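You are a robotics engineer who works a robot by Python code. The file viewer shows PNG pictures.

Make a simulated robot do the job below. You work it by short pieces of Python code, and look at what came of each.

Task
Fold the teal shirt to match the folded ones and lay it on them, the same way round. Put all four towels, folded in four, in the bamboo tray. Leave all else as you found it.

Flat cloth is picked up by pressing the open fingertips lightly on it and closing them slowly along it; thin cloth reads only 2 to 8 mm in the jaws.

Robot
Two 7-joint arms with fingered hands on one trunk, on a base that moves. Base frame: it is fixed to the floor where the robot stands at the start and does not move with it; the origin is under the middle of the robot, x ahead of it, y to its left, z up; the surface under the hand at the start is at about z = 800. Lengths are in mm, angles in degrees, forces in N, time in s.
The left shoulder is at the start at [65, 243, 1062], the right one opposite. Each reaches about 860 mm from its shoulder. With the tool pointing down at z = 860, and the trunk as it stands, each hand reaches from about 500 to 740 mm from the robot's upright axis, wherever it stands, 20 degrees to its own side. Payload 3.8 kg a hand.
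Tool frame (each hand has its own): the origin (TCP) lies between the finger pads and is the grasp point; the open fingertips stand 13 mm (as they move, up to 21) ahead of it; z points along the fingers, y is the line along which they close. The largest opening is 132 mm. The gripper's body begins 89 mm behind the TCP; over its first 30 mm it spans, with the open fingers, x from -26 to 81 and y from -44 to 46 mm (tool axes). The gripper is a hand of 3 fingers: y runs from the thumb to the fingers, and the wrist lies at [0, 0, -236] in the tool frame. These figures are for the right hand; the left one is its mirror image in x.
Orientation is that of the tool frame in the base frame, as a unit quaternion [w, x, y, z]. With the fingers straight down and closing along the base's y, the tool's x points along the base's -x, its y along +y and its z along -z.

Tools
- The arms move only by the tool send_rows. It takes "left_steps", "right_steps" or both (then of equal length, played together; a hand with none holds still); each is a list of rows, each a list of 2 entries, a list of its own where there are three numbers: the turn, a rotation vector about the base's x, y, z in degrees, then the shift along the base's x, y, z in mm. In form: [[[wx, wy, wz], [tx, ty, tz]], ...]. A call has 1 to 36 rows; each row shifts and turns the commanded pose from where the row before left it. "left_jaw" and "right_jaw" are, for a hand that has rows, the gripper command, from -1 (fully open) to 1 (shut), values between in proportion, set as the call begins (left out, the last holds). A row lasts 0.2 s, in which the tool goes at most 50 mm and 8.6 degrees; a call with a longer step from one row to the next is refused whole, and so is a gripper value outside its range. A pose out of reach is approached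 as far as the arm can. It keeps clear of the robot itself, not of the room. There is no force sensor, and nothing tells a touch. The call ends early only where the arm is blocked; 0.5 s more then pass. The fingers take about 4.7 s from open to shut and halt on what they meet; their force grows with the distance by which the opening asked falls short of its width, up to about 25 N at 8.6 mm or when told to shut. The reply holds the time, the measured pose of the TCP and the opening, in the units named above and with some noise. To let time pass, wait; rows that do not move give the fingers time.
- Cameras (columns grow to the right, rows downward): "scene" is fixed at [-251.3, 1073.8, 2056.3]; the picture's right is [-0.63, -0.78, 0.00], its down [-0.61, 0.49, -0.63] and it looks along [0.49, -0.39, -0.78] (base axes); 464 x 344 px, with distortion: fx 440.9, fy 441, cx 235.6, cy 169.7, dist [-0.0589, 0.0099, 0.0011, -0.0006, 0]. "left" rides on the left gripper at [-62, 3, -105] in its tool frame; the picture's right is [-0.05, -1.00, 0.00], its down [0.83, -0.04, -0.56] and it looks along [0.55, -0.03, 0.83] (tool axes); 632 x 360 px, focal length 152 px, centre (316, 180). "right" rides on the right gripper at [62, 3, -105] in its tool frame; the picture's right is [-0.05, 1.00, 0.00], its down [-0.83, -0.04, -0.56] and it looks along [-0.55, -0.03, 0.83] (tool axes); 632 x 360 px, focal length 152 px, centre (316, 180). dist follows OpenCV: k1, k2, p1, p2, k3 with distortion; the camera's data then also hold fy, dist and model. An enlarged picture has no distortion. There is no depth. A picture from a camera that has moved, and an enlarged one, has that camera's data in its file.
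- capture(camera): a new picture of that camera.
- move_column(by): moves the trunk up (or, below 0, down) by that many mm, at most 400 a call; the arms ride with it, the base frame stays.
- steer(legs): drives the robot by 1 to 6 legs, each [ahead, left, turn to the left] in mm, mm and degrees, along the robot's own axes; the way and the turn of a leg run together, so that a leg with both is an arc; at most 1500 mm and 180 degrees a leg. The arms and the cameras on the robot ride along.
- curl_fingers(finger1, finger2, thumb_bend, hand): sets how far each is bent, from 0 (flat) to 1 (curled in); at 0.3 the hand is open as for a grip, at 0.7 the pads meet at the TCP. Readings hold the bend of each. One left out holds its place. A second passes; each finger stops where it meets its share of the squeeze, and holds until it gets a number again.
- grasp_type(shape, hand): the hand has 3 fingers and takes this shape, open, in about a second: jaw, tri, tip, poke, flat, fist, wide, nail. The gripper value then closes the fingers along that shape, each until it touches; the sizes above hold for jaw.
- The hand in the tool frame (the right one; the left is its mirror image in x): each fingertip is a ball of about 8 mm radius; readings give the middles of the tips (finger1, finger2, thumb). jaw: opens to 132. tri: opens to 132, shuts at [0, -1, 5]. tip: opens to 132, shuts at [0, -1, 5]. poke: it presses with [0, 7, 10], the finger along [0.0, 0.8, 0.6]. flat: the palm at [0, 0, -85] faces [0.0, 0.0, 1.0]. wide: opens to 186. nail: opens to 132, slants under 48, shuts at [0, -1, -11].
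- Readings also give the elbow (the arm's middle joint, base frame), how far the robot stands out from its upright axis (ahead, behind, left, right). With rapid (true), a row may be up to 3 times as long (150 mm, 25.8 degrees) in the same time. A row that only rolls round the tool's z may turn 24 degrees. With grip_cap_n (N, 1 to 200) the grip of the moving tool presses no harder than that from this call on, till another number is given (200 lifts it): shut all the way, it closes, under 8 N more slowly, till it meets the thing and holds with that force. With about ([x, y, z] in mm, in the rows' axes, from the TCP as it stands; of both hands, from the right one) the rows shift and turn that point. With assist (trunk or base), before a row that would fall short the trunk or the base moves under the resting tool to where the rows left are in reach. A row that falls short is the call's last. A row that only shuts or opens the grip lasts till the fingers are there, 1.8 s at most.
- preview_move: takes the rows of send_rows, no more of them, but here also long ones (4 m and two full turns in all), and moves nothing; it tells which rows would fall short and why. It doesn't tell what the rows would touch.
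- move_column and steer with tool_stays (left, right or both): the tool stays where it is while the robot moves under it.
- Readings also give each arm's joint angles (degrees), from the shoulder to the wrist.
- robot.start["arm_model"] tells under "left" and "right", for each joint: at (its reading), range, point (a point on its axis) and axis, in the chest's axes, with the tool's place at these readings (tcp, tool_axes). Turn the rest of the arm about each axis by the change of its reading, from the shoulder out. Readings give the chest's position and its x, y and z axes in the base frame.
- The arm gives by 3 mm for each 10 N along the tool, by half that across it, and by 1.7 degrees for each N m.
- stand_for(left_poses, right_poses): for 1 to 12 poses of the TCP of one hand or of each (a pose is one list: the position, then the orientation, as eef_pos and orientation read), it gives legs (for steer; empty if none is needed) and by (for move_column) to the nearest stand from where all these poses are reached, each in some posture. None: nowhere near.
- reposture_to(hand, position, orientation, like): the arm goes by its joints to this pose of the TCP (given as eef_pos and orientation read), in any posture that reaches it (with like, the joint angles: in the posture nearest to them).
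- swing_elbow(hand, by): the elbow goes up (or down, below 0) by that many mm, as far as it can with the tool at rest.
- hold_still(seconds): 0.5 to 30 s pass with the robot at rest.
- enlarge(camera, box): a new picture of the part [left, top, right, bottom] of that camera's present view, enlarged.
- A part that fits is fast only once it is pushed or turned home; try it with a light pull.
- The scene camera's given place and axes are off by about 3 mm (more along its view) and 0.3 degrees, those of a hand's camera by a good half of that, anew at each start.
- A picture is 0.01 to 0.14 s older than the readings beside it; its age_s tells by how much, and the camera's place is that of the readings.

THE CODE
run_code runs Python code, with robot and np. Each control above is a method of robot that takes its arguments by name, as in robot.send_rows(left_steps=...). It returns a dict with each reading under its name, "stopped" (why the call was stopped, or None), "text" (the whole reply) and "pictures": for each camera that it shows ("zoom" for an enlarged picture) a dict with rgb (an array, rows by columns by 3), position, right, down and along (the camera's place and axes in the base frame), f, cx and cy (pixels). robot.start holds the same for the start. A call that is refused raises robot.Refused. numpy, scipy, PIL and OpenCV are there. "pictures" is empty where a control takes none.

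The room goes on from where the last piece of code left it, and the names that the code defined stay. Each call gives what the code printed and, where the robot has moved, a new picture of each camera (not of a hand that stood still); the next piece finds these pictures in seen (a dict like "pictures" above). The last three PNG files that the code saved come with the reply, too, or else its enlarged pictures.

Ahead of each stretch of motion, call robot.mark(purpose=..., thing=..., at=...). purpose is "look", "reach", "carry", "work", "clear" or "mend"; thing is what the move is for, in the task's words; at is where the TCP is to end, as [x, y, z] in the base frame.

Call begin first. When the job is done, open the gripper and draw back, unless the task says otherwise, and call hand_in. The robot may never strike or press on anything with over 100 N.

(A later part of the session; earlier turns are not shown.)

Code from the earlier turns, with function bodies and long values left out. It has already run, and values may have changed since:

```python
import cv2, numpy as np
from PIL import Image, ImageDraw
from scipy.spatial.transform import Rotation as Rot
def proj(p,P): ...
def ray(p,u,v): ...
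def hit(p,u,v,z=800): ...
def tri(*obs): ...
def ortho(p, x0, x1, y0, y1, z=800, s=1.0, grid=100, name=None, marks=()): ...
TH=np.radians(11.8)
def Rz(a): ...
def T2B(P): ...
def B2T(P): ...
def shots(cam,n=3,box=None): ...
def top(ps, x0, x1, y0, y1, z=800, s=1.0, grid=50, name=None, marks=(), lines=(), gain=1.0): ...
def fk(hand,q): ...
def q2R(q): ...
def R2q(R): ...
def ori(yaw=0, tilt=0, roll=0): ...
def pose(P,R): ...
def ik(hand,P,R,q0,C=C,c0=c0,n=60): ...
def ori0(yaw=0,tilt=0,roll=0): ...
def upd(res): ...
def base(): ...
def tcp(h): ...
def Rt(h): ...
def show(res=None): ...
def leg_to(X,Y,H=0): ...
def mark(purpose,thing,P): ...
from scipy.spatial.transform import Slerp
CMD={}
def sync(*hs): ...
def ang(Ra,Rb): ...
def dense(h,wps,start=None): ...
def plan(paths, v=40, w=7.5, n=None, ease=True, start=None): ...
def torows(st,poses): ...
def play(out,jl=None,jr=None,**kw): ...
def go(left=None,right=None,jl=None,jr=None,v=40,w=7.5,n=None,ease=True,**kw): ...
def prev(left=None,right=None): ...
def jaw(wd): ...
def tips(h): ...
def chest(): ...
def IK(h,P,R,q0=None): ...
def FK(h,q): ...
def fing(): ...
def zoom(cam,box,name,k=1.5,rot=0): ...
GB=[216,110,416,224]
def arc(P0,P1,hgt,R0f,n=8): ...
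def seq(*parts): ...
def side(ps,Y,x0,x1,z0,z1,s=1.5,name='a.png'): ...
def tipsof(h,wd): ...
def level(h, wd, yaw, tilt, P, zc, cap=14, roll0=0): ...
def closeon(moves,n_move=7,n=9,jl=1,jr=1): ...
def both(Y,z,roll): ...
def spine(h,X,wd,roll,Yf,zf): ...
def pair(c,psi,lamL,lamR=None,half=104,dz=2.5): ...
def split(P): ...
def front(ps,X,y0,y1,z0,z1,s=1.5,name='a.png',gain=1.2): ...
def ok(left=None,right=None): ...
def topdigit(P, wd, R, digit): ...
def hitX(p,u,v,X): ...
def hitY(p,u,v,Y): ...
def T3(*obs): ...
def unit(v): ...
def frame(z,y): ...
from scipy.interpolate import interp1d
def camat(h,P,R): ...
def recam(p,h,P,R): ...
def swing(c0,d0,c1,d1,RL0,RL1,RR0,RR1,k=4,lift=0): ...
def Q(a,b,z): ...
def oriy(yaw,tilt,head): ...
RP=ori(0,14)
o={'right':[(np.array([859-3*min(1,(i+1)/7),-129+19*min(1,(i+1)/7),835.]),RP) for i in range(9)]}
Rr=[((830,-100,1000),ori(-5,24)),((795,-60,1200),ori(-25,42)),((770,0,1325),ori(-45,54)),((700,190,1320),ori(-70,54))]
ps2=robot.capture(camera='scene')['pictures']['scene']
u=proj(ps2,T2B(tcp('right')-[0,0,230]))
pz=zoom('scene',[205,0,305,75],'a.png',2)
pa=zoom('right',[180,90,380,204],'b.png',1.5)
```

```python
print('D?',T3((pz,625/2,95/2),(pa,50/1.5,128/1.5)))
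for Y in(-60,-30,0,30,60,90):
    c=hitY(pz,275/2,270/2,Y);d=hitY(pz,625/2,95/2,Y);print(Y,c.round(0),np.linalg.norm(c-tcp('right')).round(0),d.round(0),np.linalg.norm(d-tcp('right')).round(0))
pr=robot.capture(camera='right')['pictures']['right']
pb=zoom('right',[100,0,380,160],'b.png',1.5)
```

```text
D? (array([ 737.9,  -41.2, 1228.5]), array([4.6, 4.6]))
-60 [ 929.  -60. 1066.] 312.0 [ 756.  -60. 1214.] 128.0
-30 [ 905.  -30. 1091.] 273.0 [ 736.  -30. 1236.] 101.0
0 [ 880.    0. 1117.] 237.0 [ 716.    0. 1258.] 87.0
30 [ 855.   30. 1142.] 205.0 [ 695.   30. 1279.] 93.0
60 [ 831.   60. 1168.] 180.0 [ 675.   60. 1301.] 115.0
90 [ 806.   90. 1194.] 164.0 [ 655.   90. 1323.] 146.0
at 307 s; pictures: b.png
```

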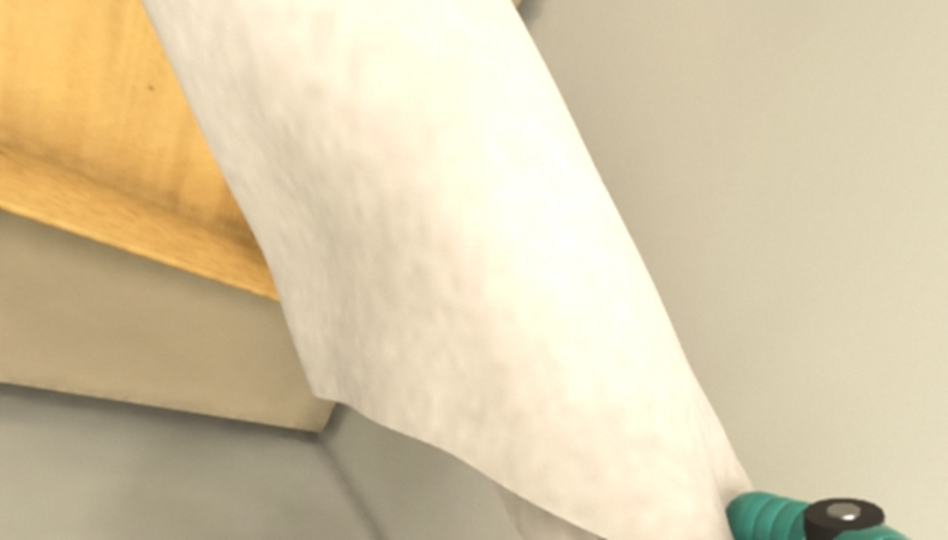

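```python
Rh=lambda a:Rz(np.radians(a))@ori(-45,54)
Rr=[((735,70,1300),Rh(32)),((689,139,1255),Rh(65))]
L=[((570,500,990),ori(-70,25)),((580,560,1010),frame([0.55,-0.55,-0.62],[0.7,0.7,0]))]
if ok(L,Rr):
    mark('mend','white towel',(520,230,1255))
    go(L,Rr,v=30)
    upd(robot.steer(legs=[leg_to(-20,300,0)]));sync()
show();fing()
u=proj(ps2,T2B(tcp('right')-[0,0,200]));print(u)
pz=zoom('scene',[u[0]-75,max(0,u[1]-62),u[0]+75,max(0,u[1]-62)+112],'a.png',2)
pl=robot.capture(camera='left')['pictures']['left'];Image.fromarray(pl['rgb']).resize((1264,720),Image.LANCZOS).save('b.png')
```

```text
rows 13 err {'left': [-0.7, -0.1, 0.6, np.float64(0.3)], 'right': [-0.4, 0.5, 0.7, np.float64(0.2)]} w 44.0 0.0 stopped None
t 316.5 base [-1.190e+01  2.954e+02 -2.000e-01] stopped None chest [  27.  296. 1075.] pitch 26.6
left [ 413.3  648.8 1009.8] z [ 0.55 -0.56 -0.62] y [ 0.71  0.71 -0.  ] w 44.0 q [114.3, 135.6, -88.2, 126.2, -39.8, 44.2, -135.8] elb [ -10.  831. 1169.]
right [ 521.   227.7 1256.1] z [ 0.35  0.73 -0.59] y [-0.47  0.68  0.57] w 0.0 q [130.0, 72.2, -52.9, 90.5, 119.1, -71.5, -49.8] elb [ 297. -134. 1213.]
left [[-12.7, 29.6, 4.1], [11.6, 30.4, 5.4], [-0.1, -31.0, 3.8]] [0.57, 0.57, 0.57] tipz [1017.1  997.3 1007.6]
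right [[11.9, 7.7, 5.7], [-12.5, 4.9, 4.9], [0.2, -7.8, 4.6]] [0.7, 0.71, 0.7] tipz [1250.3 1263.2 1248.8]
[275.84685074 116.68999533]
at 318 s; pictures: scene, right, left, a.png, b.png
```

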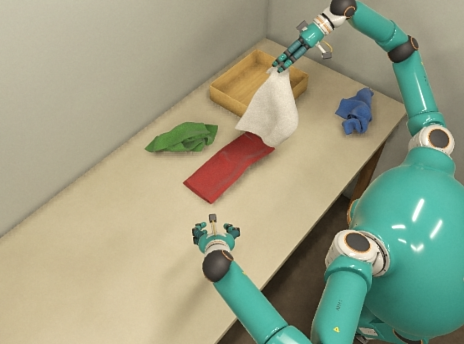

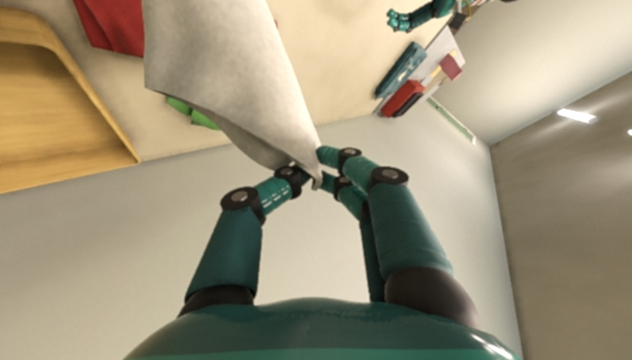

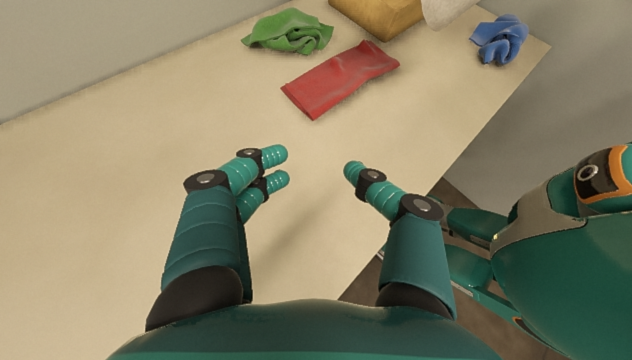

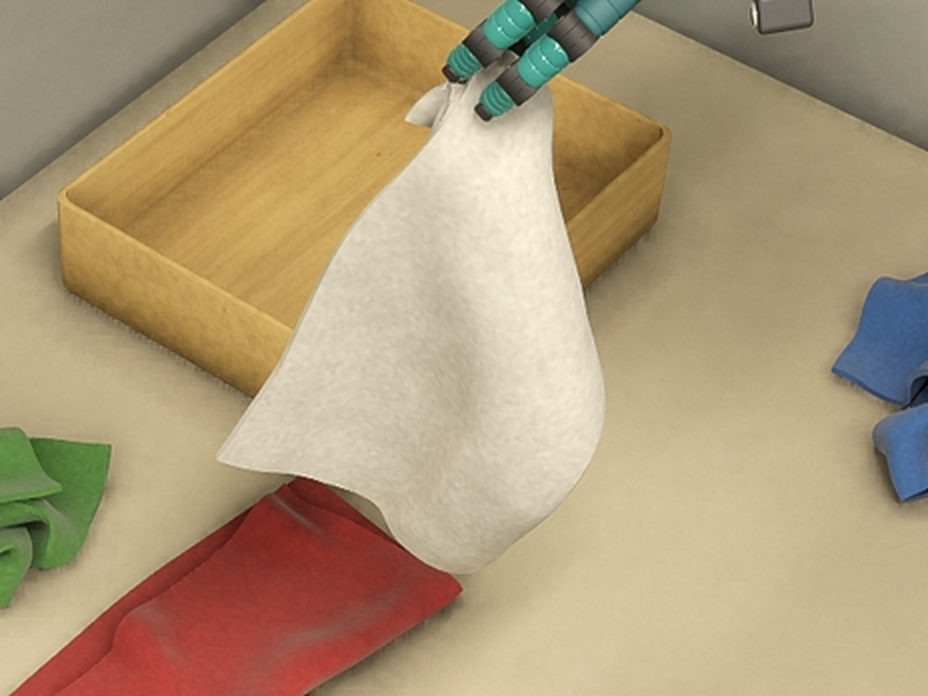

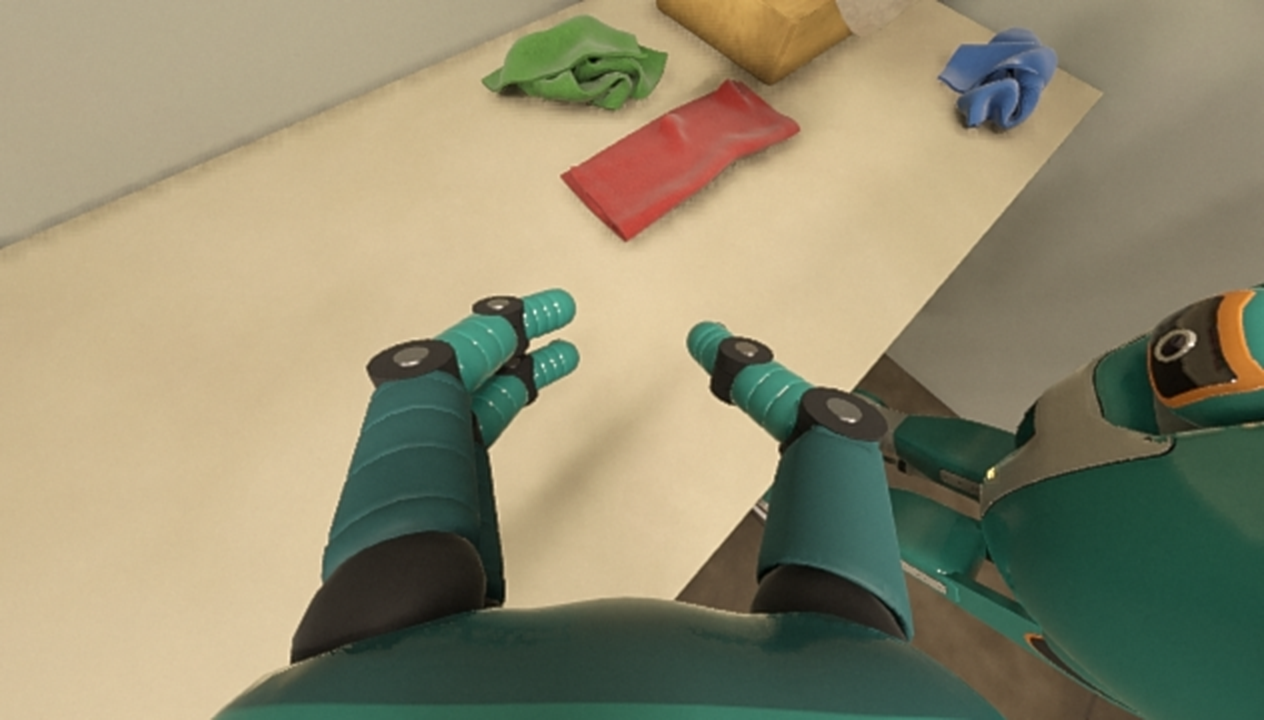

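```python
pz=zoom('scene',[215,60,325,160],'a.png',2)
print(pz['f'])
for X in(540,560,580,600,620):
    c=hitX(pz,*proj(pz,hit(ps2,236.3,127.9,1050)),X);print(c.round(0),np.linalg.norm(c-tcp('right')).round(0))
pb=zoom('right',[60,0,380,182],'b.png',1.5)
```

```text
1523.1
[ 540.  406. 1134.] 217.0
[ 560.  382. 1102.] 222.0
[ 580.  357. 1069.] 235.0
[ 600.  332. 1036.] 256.0
[ 620.  308. 1004.] 283.0
at 323 s; pictures: a.png, b.png
```

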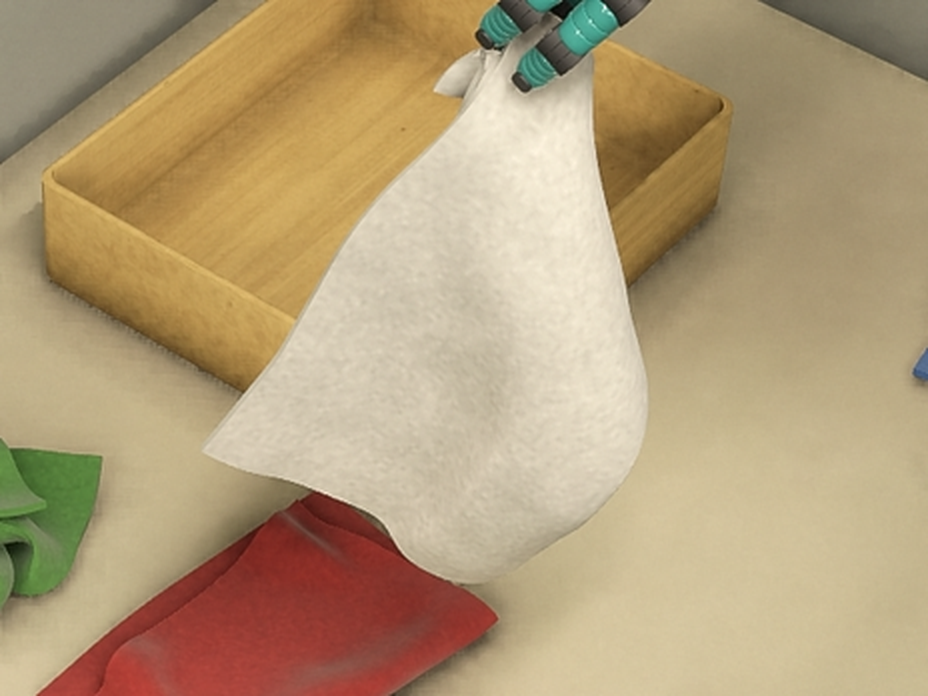

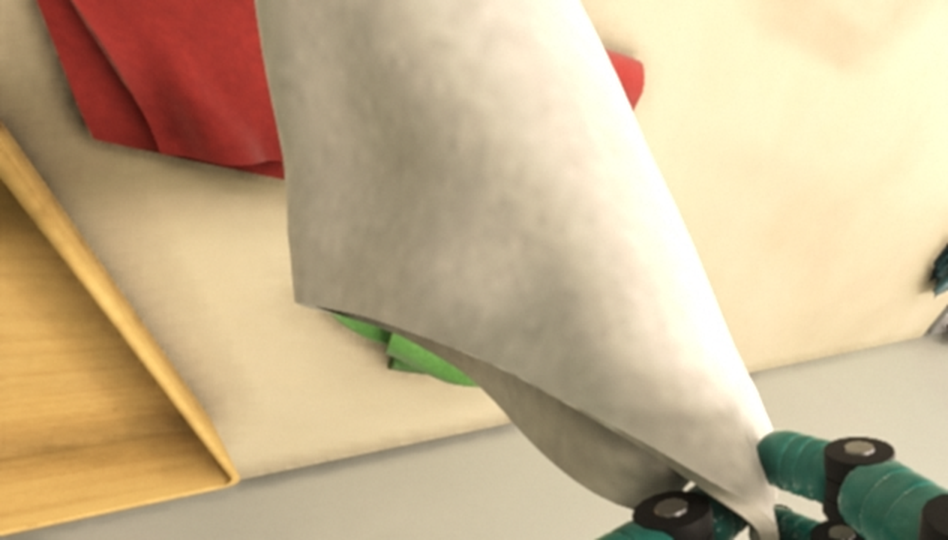

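```python
RR1=frame([0.1,0.8,-0.6],[-0.97,0.2,0.1])
RL1=frame([0.3,-0.93,-0.2],[0.95,0.3,0])
L=[((500,500,1085),RL1)];Rr=[((530,215,1262),RR1)]
if ok(L,Rr):
    mark('mend','white towel, free corner',(545,350,1050))
    go(L,Rr,jl=jaw(60),v=28)
show();fing()
pz=zoom('scene',[215,60,325,160],'a.png',2)
pl=robot.capture(camera='left')['pictures']['left'];Image.fromarray(pl['rgb']).resize((1264,720),Image.LANCZOS).save('b.png')
plz=zoom('left',[200,0,440,200],'c.png',1.5)
```

```text
left hand would fall short: row 1 (row 1: joint 7 at its end (1 is at the shoulder); short by 26.0 mm and 5.0 degrees; another posture of the arm reaches the last pose; with assist the robot looks for a place from which the rows are in reach)
left fingertips at the last pose, as now bent (base frame): [[418.0, 600.0, 1096.0], [416.0, 604.0, 1072.0], [363.0, 573.0, 1084.0]]
right fingertips at the last pose, as now bent (base frame): [[466.0, 315.0, 1250.0], [471.0, 330.0, 1269.0], [483.0, 322.0, 1258.0]]
t 316.5 base [-1.190e+01  2.954e+02 -2.000e-01] stopped None chest [  27.  296. 1075.] pitch 26.6
left [ 413.3  648.8 1009.8] z [ 0.55 -0.56 -0.62] y [ 0.71  0.71 -0.  ] w 44.0 q [114.3, 135.6, -88.2, 126.2, -39.8, 44.2, -135.8] elb [ -10.  831. 1169.]
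right [ 521.   227.7 1256.1] z [ 0.35  0.73 -0.59] y [-0.47  0.68  0.57] w 0.0 q [130.0, 72.2, -52.9, 90.5, 119.1, -71.5, -49.8] elb [ 297. -134. 1213.]
left [[-12.7, 29.6, 4.1], [11.6, 30.4, 5.4], [-0.1, -31.0, 3.8]] [0.57, 0.57, 0.57] tipz [1017.1  997.3 1007.6]
right [[11.9, 7.7, 5.7], [-12.5, 4.9, 4.9], [0.2, -7.8, 4.6]] [0.7, 0.71, 0.7] tipz [1250.3 1263.2 1248.8]
at 323 s; pictures: scene, a.png, b.png, c.png
```

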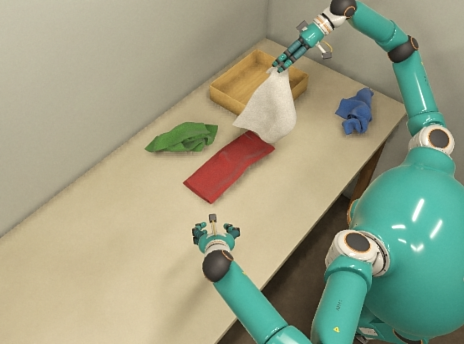

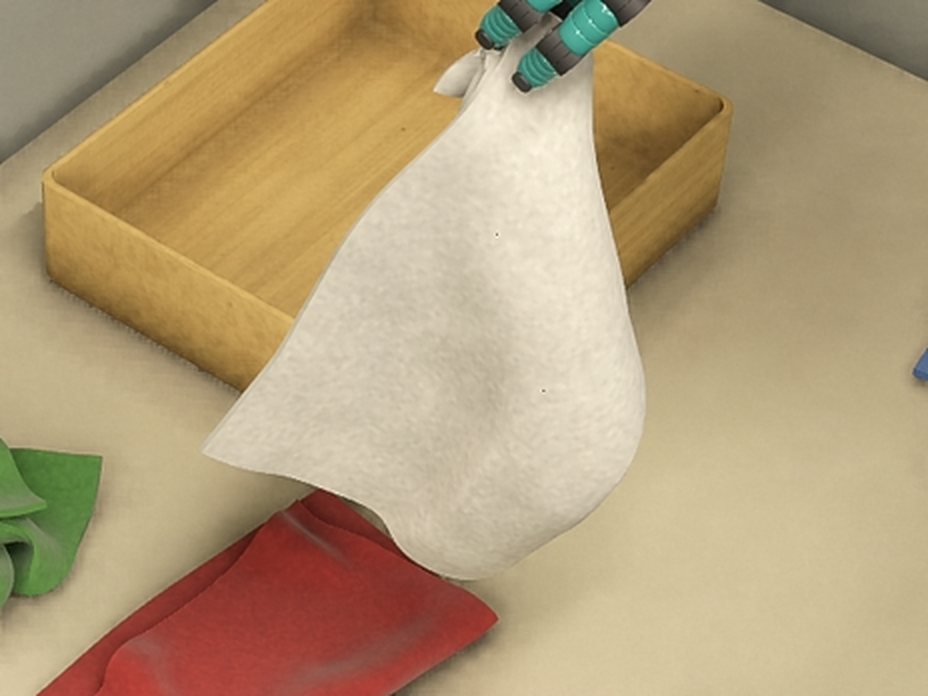

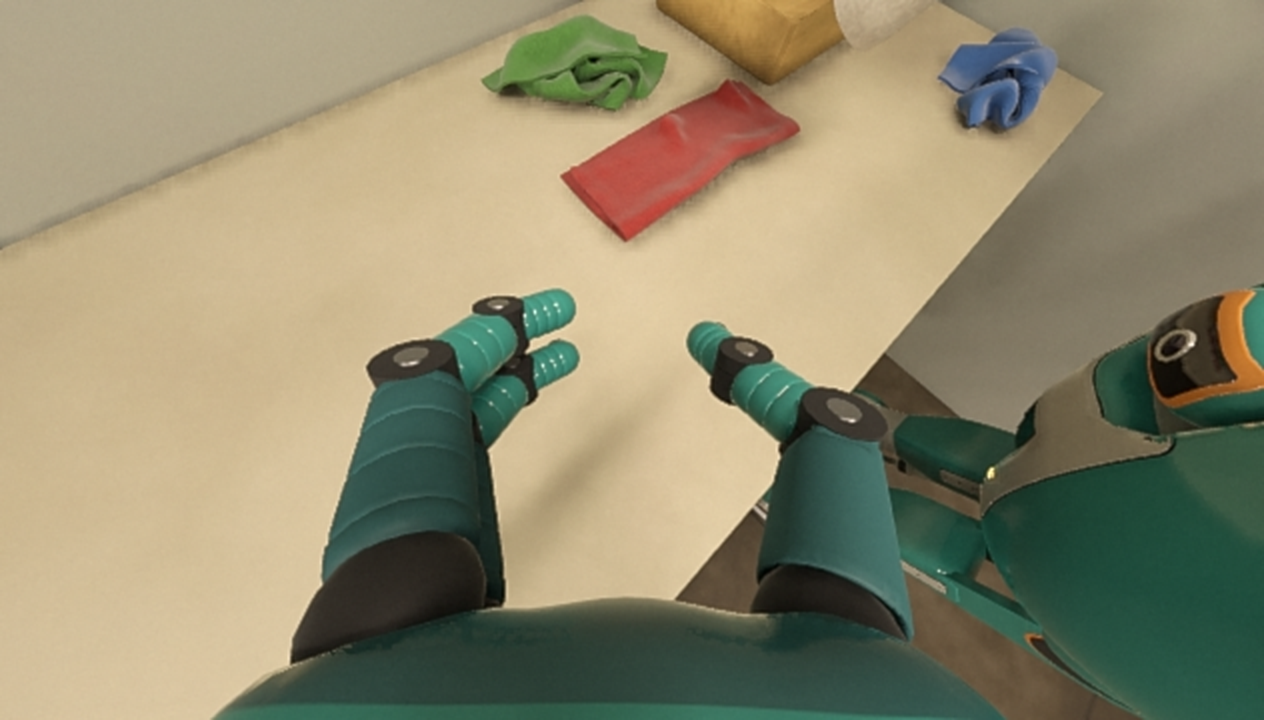

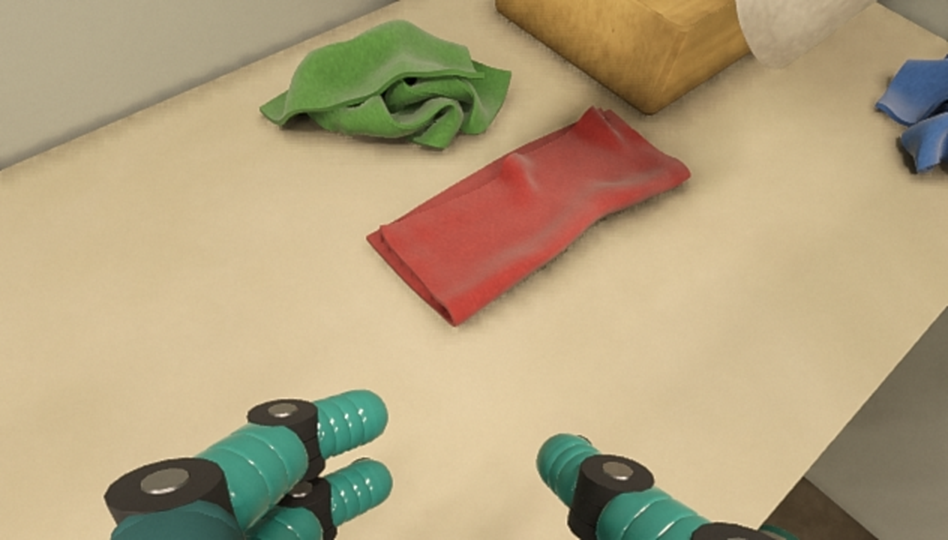

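```python
Rr=[((525,222,1259),Slerp([0,1],Rot.from_matrix([CMD['right'][1],RR1]))(0.5).as_matrix()),((530,215,1262),RR1)]
for mid,RLx in [(((470,560,1050),frame([0.2,-0.7,-0.68],[0.95,0.3,0])),RL1),
                (((470,560,1050),frame([0.3,-0.7,-0.65],[0.95,0.3,0])),frame([0.25,-0.9,-0.38],[0.96,0.27,0])),
                (((500,580,1050),frame([0.35,-0.75,-0.55],[0.9,0.4,0])),frame([0.2,-0.92,-0.33],[0.97,0.2,0]))]:
    L=[mid,((510,490,1090),RLx)]
    print(ok(L,Rr));print()
```

```text
True

True

True
at 323 s; pictures: scene
```

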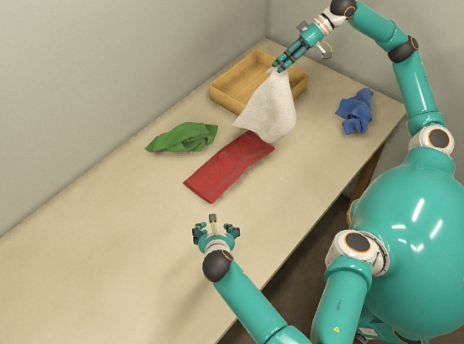

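```python
RL1=frame([0.2,-0.93,-0.28],[0.97,0.2,0])
L=[((490,570,1050),frame([0.3,-0.75,-0.58],[0.93,0.35,0])),((515,480,1085),RL1)]
if ok(L,Rr):
    mark('mend','white towel, free corner',(545,350,1050))
    go(L,Rr,jl=jaw(60),v=28)
show();fing()
pz=zoom('scene',[215,60,325,160],'a.png',2)
pl=robot.capture(camera='left')['pictures']['left'];Image.fromarray(pl['rgb']).resize((1264,720),Image.LANCZOS).save('b.png')
plz=zoom('left',[200,0,440,200],'c.png',1.5)
```

```text
rows 10 err {'left': [0.4, 0.2, 0.0, np.float64(0.2)], 'right': [0.3, -0.3, -0.5, np.float64(0.5)]} w 59.5 0.0 stopped None
t 325.9 base [-1.230e+01  2.957e+02 -2.000e-01] stopped None chest [  27.  296. 1076.] pitch 26.6
left [ 515.4  480.2 1085. ] z [ 0.2  -0.94 -0.28] y [ 0.98  0.21 -0.  ] w 59.5 q [112.8, 98.6, -83.2, 102.5, -4.8, 49.7, -170.2] elb [ 194.  821. 1163.]
right [ 530.3  214.7 1261.5] z [ 0.1  0.8 -0.6] y [-0.97  0.2   0.11] w 0.0 q [125.3, 62.9, -43.2, 71.4, 125.7, -87.8, -109.8] elb [ 331.  -99. 1195.]
left [[-12.1, 38.1, 4.4], [11.0, 37.6, 5.0], [0.2, -38.7, 3.4]] [0.52, 0.52, 0.52] tipz [1095.3 1073.  1083.9]
right [[11.9, 7.7, 5.7], [-12.5, 4.9, 4.9], [0.2, -7.8, 4.6]] [0.7, 0.71, 0.7] tipz [1249.5 1269.1 1257.8]
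at 328 s; pictures: scene, right, left, a.png, b.png, c.png
```

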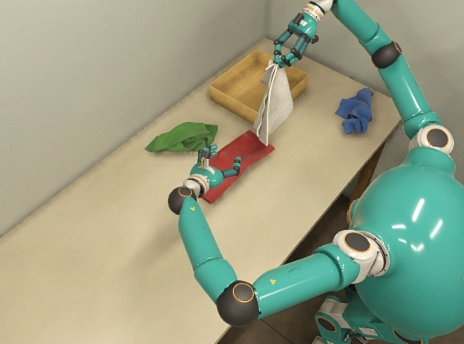

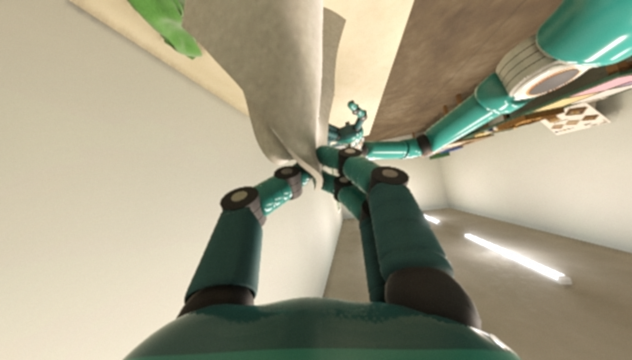

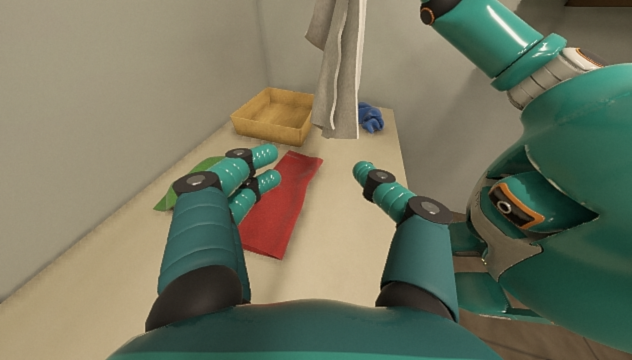

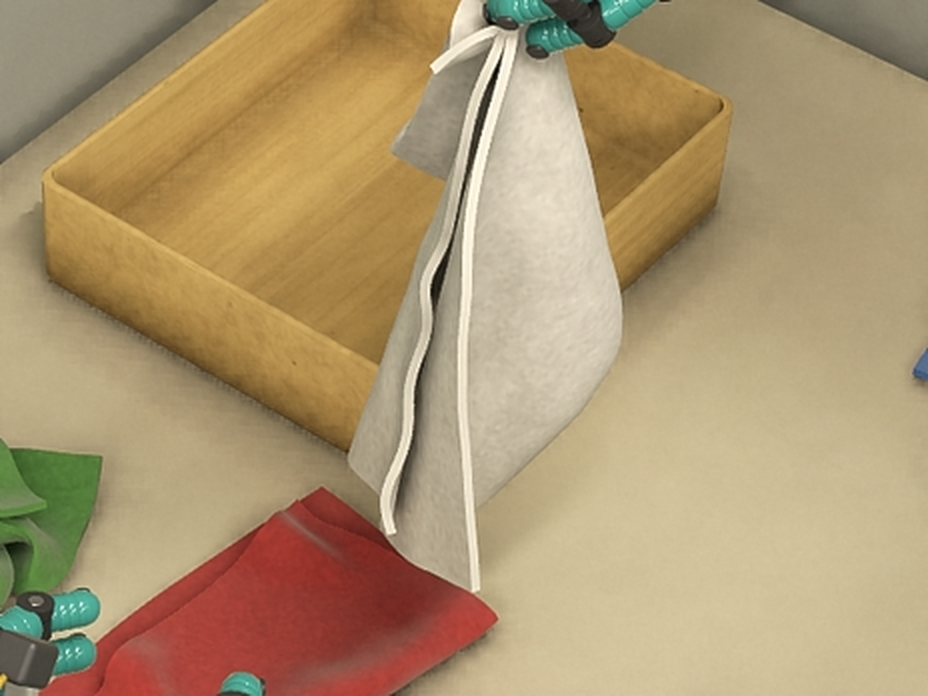

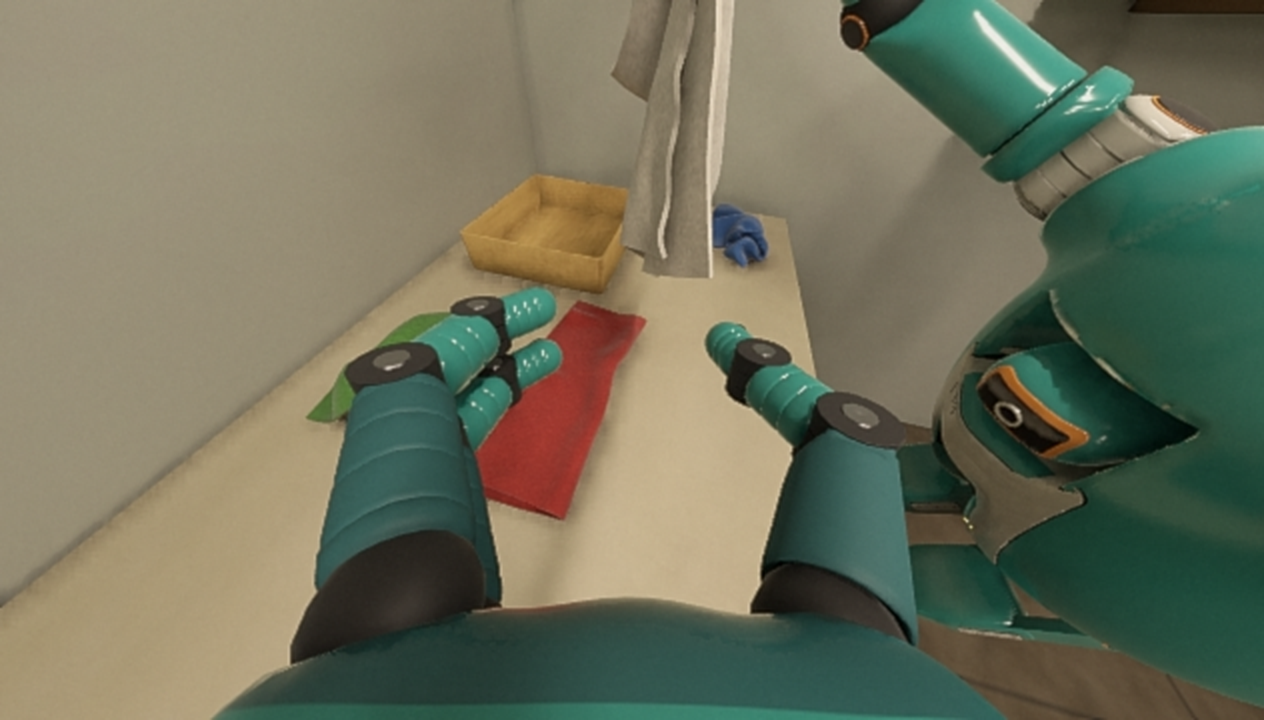

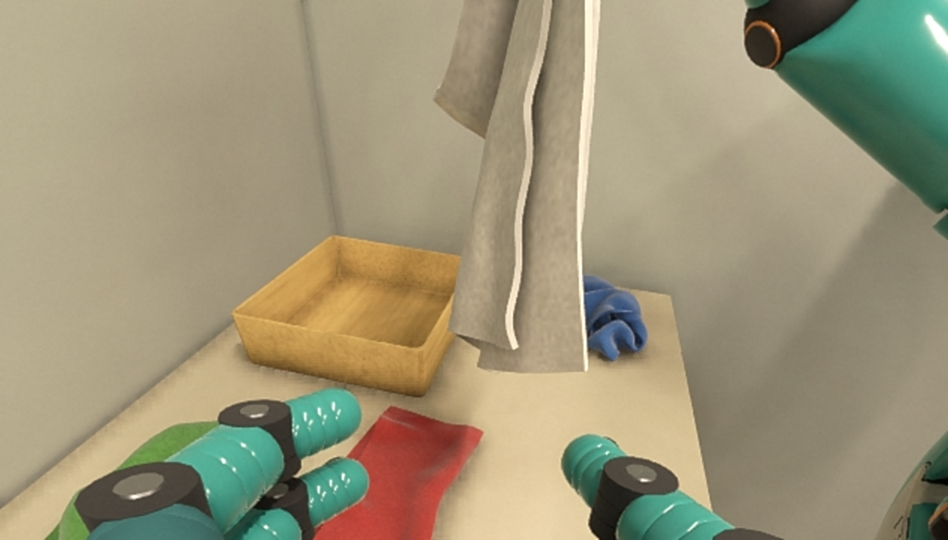

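```python
pz=zoom('scene',[240,105,300,155],'a.png',2)
plz=zoom('left',[300,80,400,150],'b.png',1.5)
prz=zoom('right',[290,0,390,110],'c.png',1.5)
```

```text
at 329 s; pictures: a.png, b.png, c.png
```

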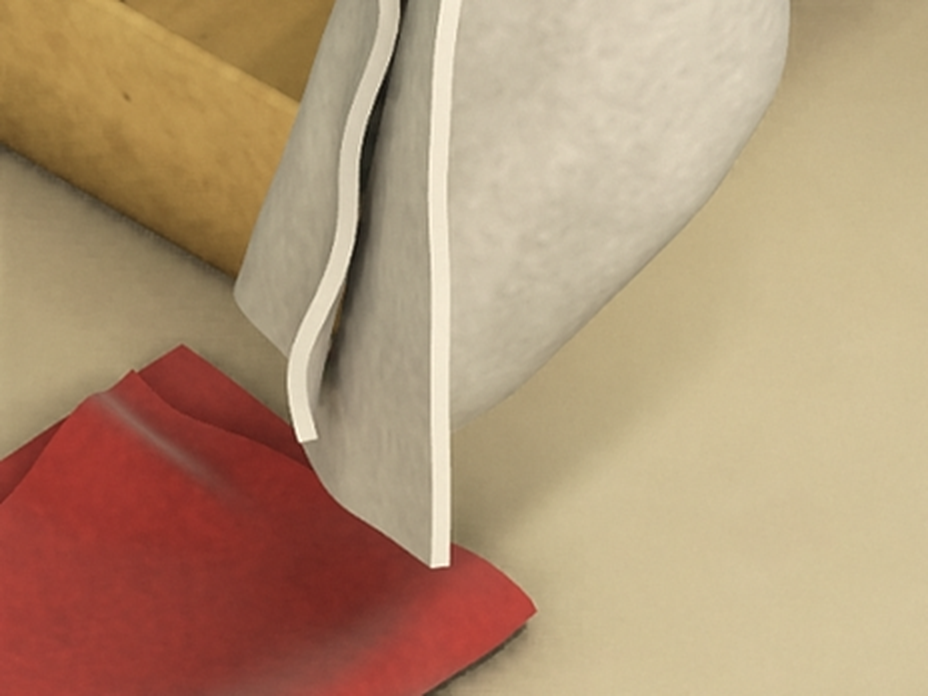

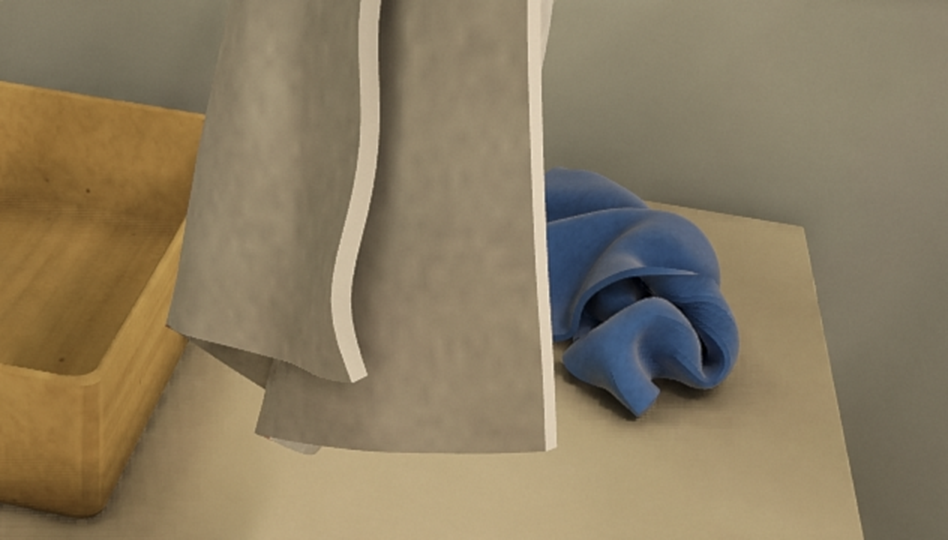

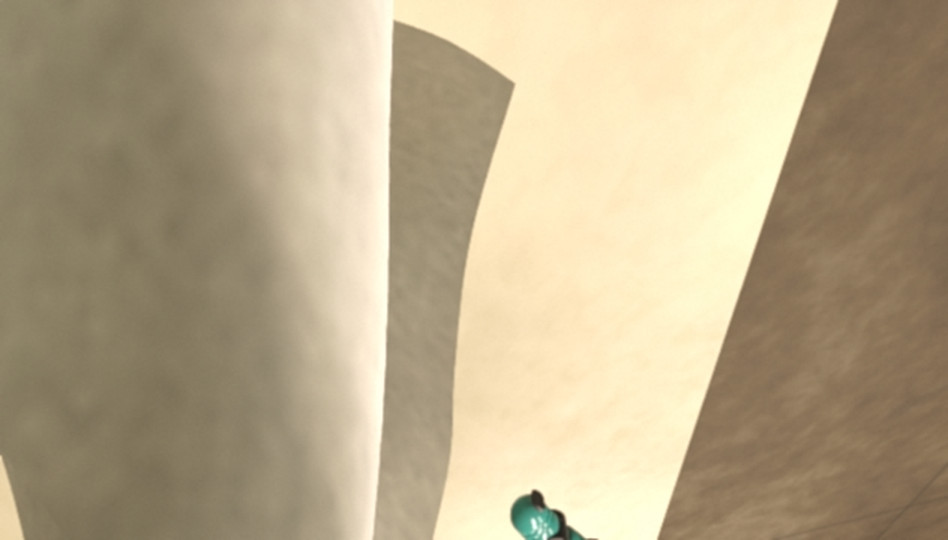

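```python
Cc,e=T3((plz,551/1.5,449/1.5),(prz,514/1.5,83/1.5));print('C l+r',Cc,e)
print('C s+l',T3((pz,440/2,567/2),(plz,551/1.5,449/1.5)),'all',T3((pz,440/2,567/2),(plz,551/1.5,449/1.5),(prz,514/1.5,83/1.5)))
print('D',T3((pz,308/2,440/2),(plz,358/1.5,379/1.5)))
def curve(pA,A,pB,B,kA=1.5,kB=1.5):
    A=np.array(A,float)/kA;B=np.array(B,float)/kB
    ss=interp1d(np.arange(len(B)),B,axis=0)(np.linspace(0,len(B)-1,120));o=[]
    for u,v in A:
        r=[T3((pB,a,b),(pA,u,v)) for a,b in ss];k=np.argmin([np.max(x[1]) for x in r]);o.append(r[k][0]);print(r[k],(ss[k]*kB).round(0))
    return np.array(o)
print('short edge');Es=curve(prz,[(500,130),(478,205),(462,290)],plz,[(551,449),(546,330),(539,200),(535,70),(534,0)])
print('long edge');El=curve(prz,[(480,60),(440,37),(395,20)],plz,[(551,449),(480,453),(400,452),(330,447),(256,433)])
```

```text
C l+r [ 469.5  328.2 1023.3] [0.3 0.3]
C s+l (array([ 473.3,  328.7, 1028.7]), array([5.3, 5.3])) all (array([ 472.2,  326.3, 1026.8]), array([6.3, 4.7, 2.7]))
D (array([ 518.8,  316.2, 1029.4]), array([5.5, 5.5]))
short edge
(array([ 476.4,  322.1, 1042.8]), array([0., 0.])) [547. 349.]
(array([ 487.3,  310.1, 1074.5]), array([0., 0.])) [538. 163.]
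(array([ 495.4,  306.9, 1100.3]), array([0.4, 0.4])) [534.   5.]
long edge
(array([ 478.4,  323.2, 1017.5]), array([0.1, 0.1])) [508. 451.]
(array([ 489.5,  318. , 1011.3]), array([0.1, 0.1])) [455. 453.]
(array([ 501.9,  313.4, 1005.8]), array([0.1, 0.1])) [401. 452.]
at 329 s; pictures: none, as the robot has not moved
```

```python
Z30=Rz(np.radians(-30));Pp0=CMD['right'][0]
RR2=Z30@RR1
Cn=Pp0+Z30@(Cc-tcp('right'))
es=Z30@unit([18,-18,51]);el=Z30@unit([32.4,-14.8,-17.5]);nn=unit(np.cross(es,el));print(Cn,es,el,nn)
zd=unit(0.62*es+0.78*el);print(zd)
RG=frame(zd,nn);G=Cn+17*es+17*el
L=[(G-85*zd,RG),(G,RG)]
Rr=[(Pp0,RR2),(Pp0,RR2)]
print(ok(L,Rr))
L2=L+[((540,400,1150),frame([0.7,-0.6,-0.35],[0.2,0.7,-0.6])),((520,400,1300),ori(45,54)),((520,440,1150),ori(90,40)),((350,440,900),ori(90,0)),((500,440,835),ori(90,-25))]
Rr2=Rr+[((480,100,1200),ori(-45,50))]+[((480,100,1000),ori(-90,40))]*4
print(ok(L2,Rr2))
```

```text
[ 534.09148701  343.70711389 1023.8       ] [ 0.11558697 -0.43137644  0.89473684] [ 0.52055523 -0.7311525  -0.44095155] [0.84455708 0.51682114 0.14006875]
[ 0.48391713 -0.84866079  0.2135394 ]
True
True
at 329 s; pictures: scene
```

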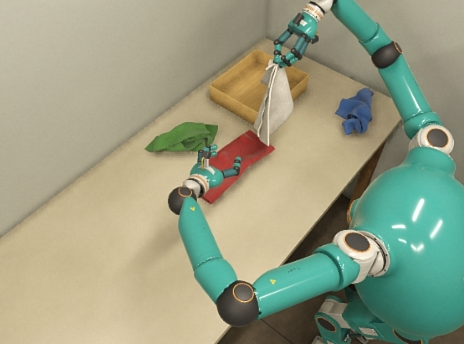

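```python
mark('mend','white towel, free corner',G)
go(left=[(G-80*zd,RG)],right=[(Pp0,RR2)],jl=jaw(34),v=22,w=5)
show()
pl=robot.capture(camera='left')['pictures']['left'];uv=proj(pl,T2B(Cn));print(uv)
plz=zoom('left',[uv[0]-80,uv[1]-60,uv[0]+80,uv[1]+31],'a.png',1.5);print(proj(plz,T2B(Cn))*1.5)
pr=robot.capture(camera='right')['pictures']['right']
prz=zoom('right',[290,0,390,110],'c.png',1.5);print(proj(prz,T2B(Cn))*1.5)
uv=proj(ps2,T2B(Cn));pz=zoom('scene',[uv[0]-32,uv[1]-28,uv[0]+32,uv[1]+20],'b.png',2);print(proj(pz,T2B(Cn))*2)
```

```text
rows 9 err {'left': [1.1, 0.2, 0.3, np.float64(0.3)], 'right': [0.2, 0.1, 0.3, np.float64(0.2)]} w 34.1 0.0 stopped None
t 331.6 base [-1.230e+01  2.957e+02 -2.000e-01] stopped None chest [  27.  296. 1075.] pitch 26.7
left [ 507.3  392.  1014.7] z [ 0.48 -0.85  0.21] y [0.85 0.51 0.14] w 34.1 q [40.5, 60.0, -15.0, 122.2, -39.6, 12.6, -172.6] elb [177. 790. 900.]
right [ 530.2  215.1 1262.3] z [ 0.49  0.64 -0.59] y [-0.75  0.66  0.1 ] w 0.0 q [131.0, 72.7, -51.3, 94.3, 108.5, -73.2, -72.6] elb [ 292. -136. 1217.]
[316.63642209 147.45440353]
[477.12429378 359.05352245]
[518.18913531  84.20263763]
[466.74209075 408.1589504 ]
at 333 s; pictures: scene, right, left, a.png, c.png, b.png
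```

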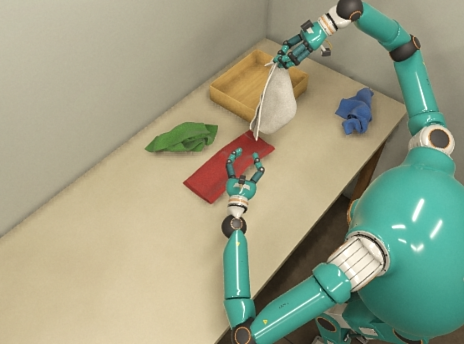

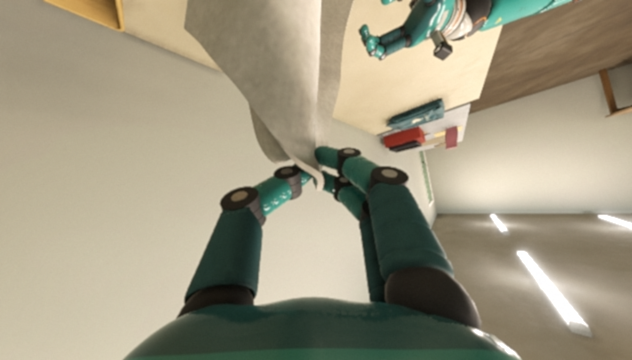

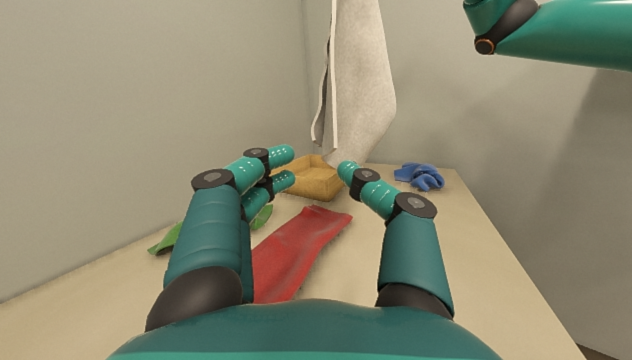

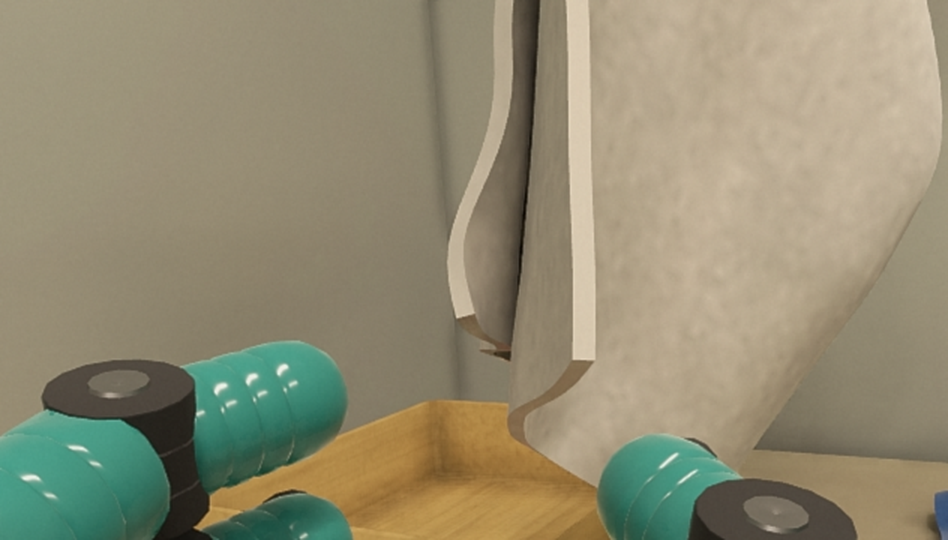

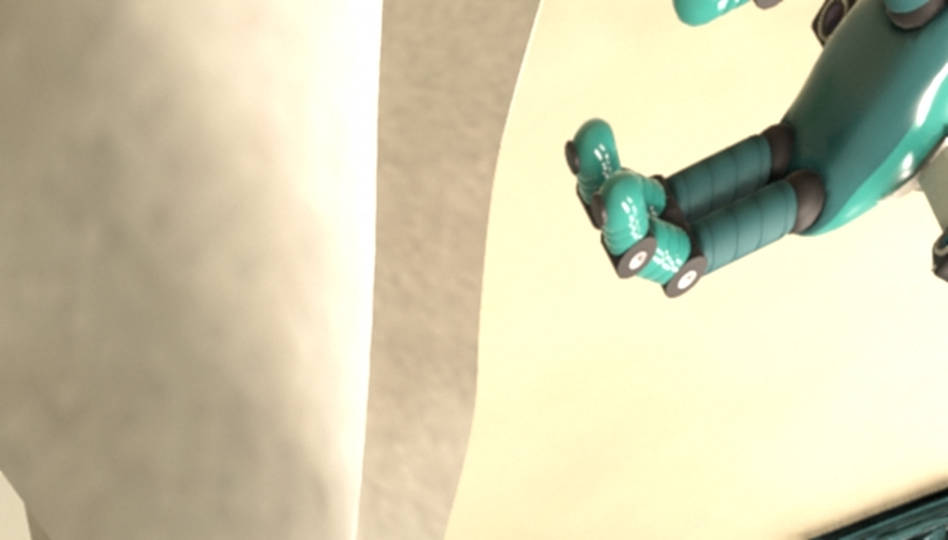

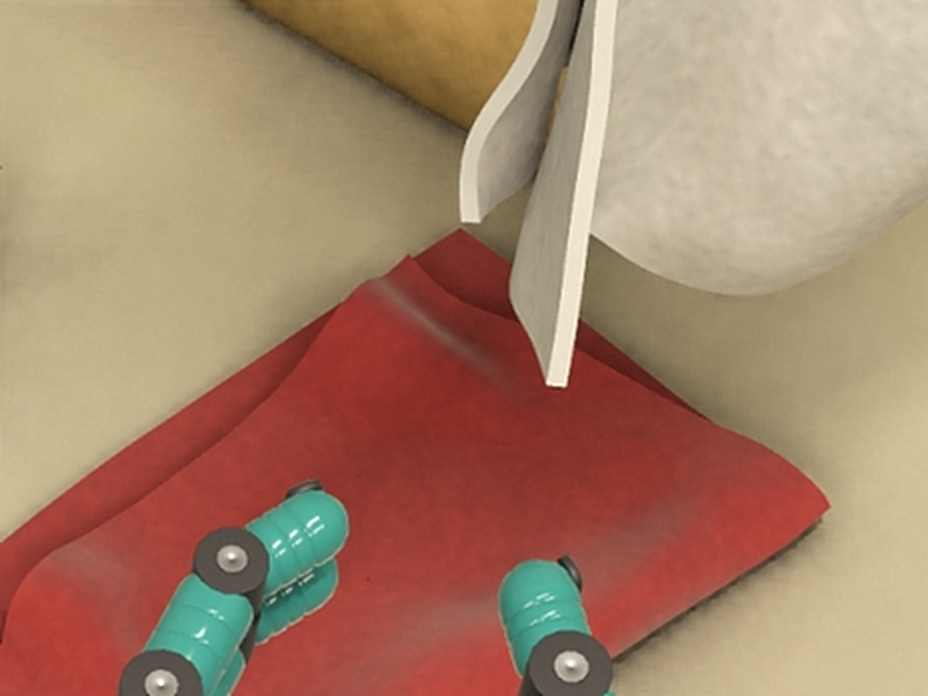

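```python
import time
uvl=proj(pl,T2B(Cn));uvs=proj(ps2,T2B(Cn))
def edge_track(n=4):
    for i in range(n):
        p=robot.enlarge(camera='left',box=[int(uvl[0]-80),int(uvl[1]-60),int(uvl[0]+80),int(uvl[1]+31)])['pictures']['zoom']
        g=p['rgb'].astype(float).sum(2)[150]
        print(np.argmax(np.convolve(g[250:480],np.ones(10),'same'))+250,end=' ')
edge_track()
plz=zoom('left',[uvl[0]-80,uvl[1]-60,uvl[0]+80,uvl[1]+31],'a.png',1.5)
pz=zoom('scene',[uvs[0]-32,uvs[1]-28,uvs[0]+32,uvs[1]+20],'b.png',2)
prz=zoom('right',[290,0,390,110],'c.png',1.5)
```

```text
389 389 389 389
at 333 s; pictures: a.png, b.png, c.png
```

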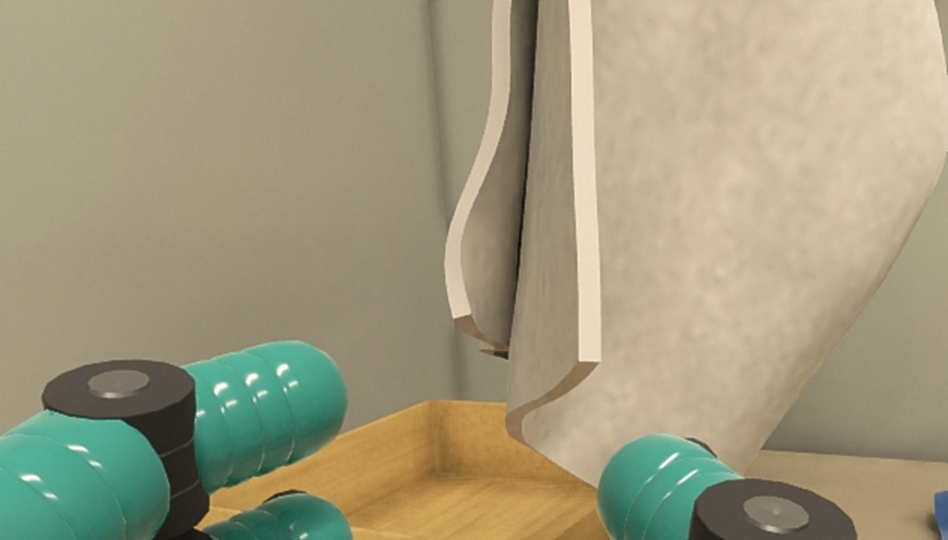

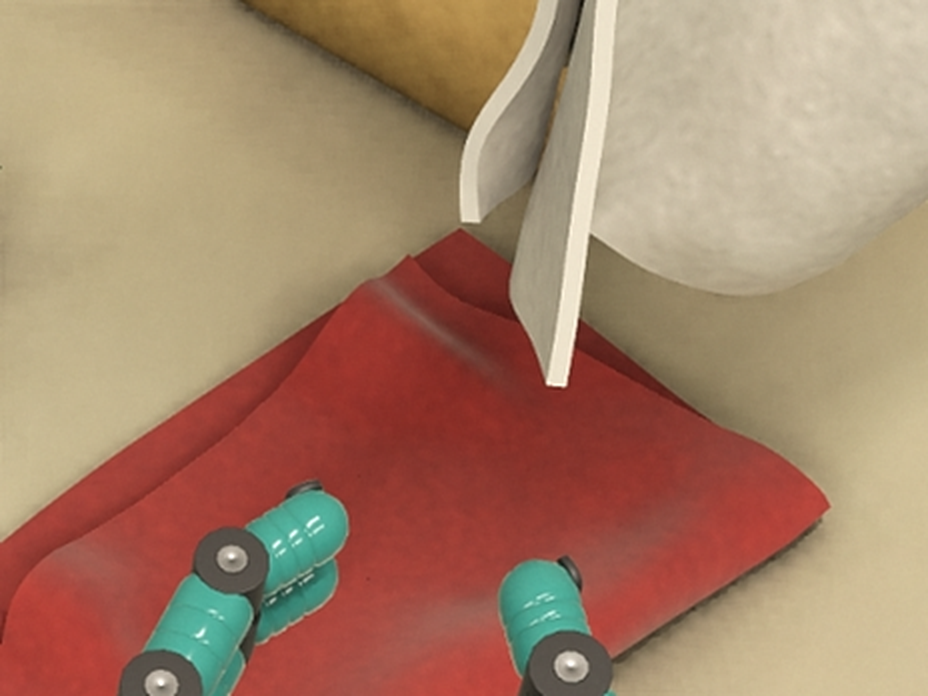

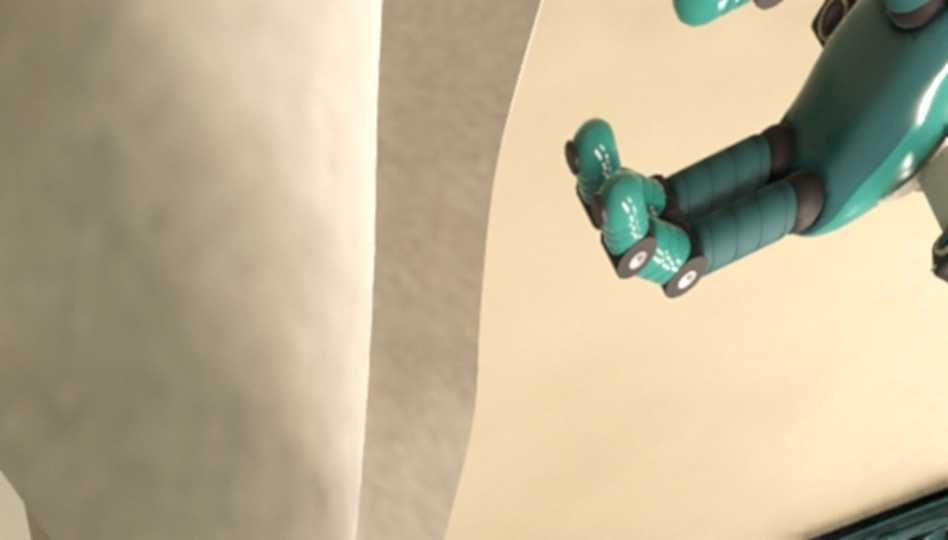

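```python
tp=proj(pz,T2B(tips('left')))*2;print(tp)
off=np.array([537,590])-tp[2];off2=np.array([318,520])-tp[0];print(off,off2)
o=(off+off2)/2
C2_,e=T3((pz,(557-o[0])/2,(385-o[1])/2),(plz,590/1.5,361/1.5));print(C2_,e,np.linalg.norm(C2_-tcp('right')),np.linalg.norm(Cc-np.array([530.3,214.7,1261.5])))
D2_,e=T3((pz,(470-o[0])/2,(221-o[1])/2),(plz,462/1.5,317/1.5));print(D2_,e)
K_,e=T3((pz,(511-o[0])/2,(295-o[1])/2),(plz,512/1.5,425/1.5));print(K_,e)
M=Rz(-TH)@Rt('left')
for p in(C2_,D2_,K_):print(M.T@(p-tcp('left')))
```

```text
[[320.77723833 555.90251201]
 [309.83804277 605.21007371]
 [549.02358893 630.31739159]]
[-12.02358893 -40.31739159] [ -2.77723833 -35.90251201]
[ 516.3  331.7 1021.3] [0.1 0.1] 268.07514957668116 270.7732076849555
[ 558.4  308.9 1026.6] [0.1 0.1]
[552.5 300.  999.2] [0.1 0.1]
[  2.32459714 -22.50606646  57.0471437 ]
[ 9.23921885  2.12493912 97.86186617]
[ 35.40651277 -11.25373498  96.83045545]
at 333 s; pictures: none, as the robot has not moved
```

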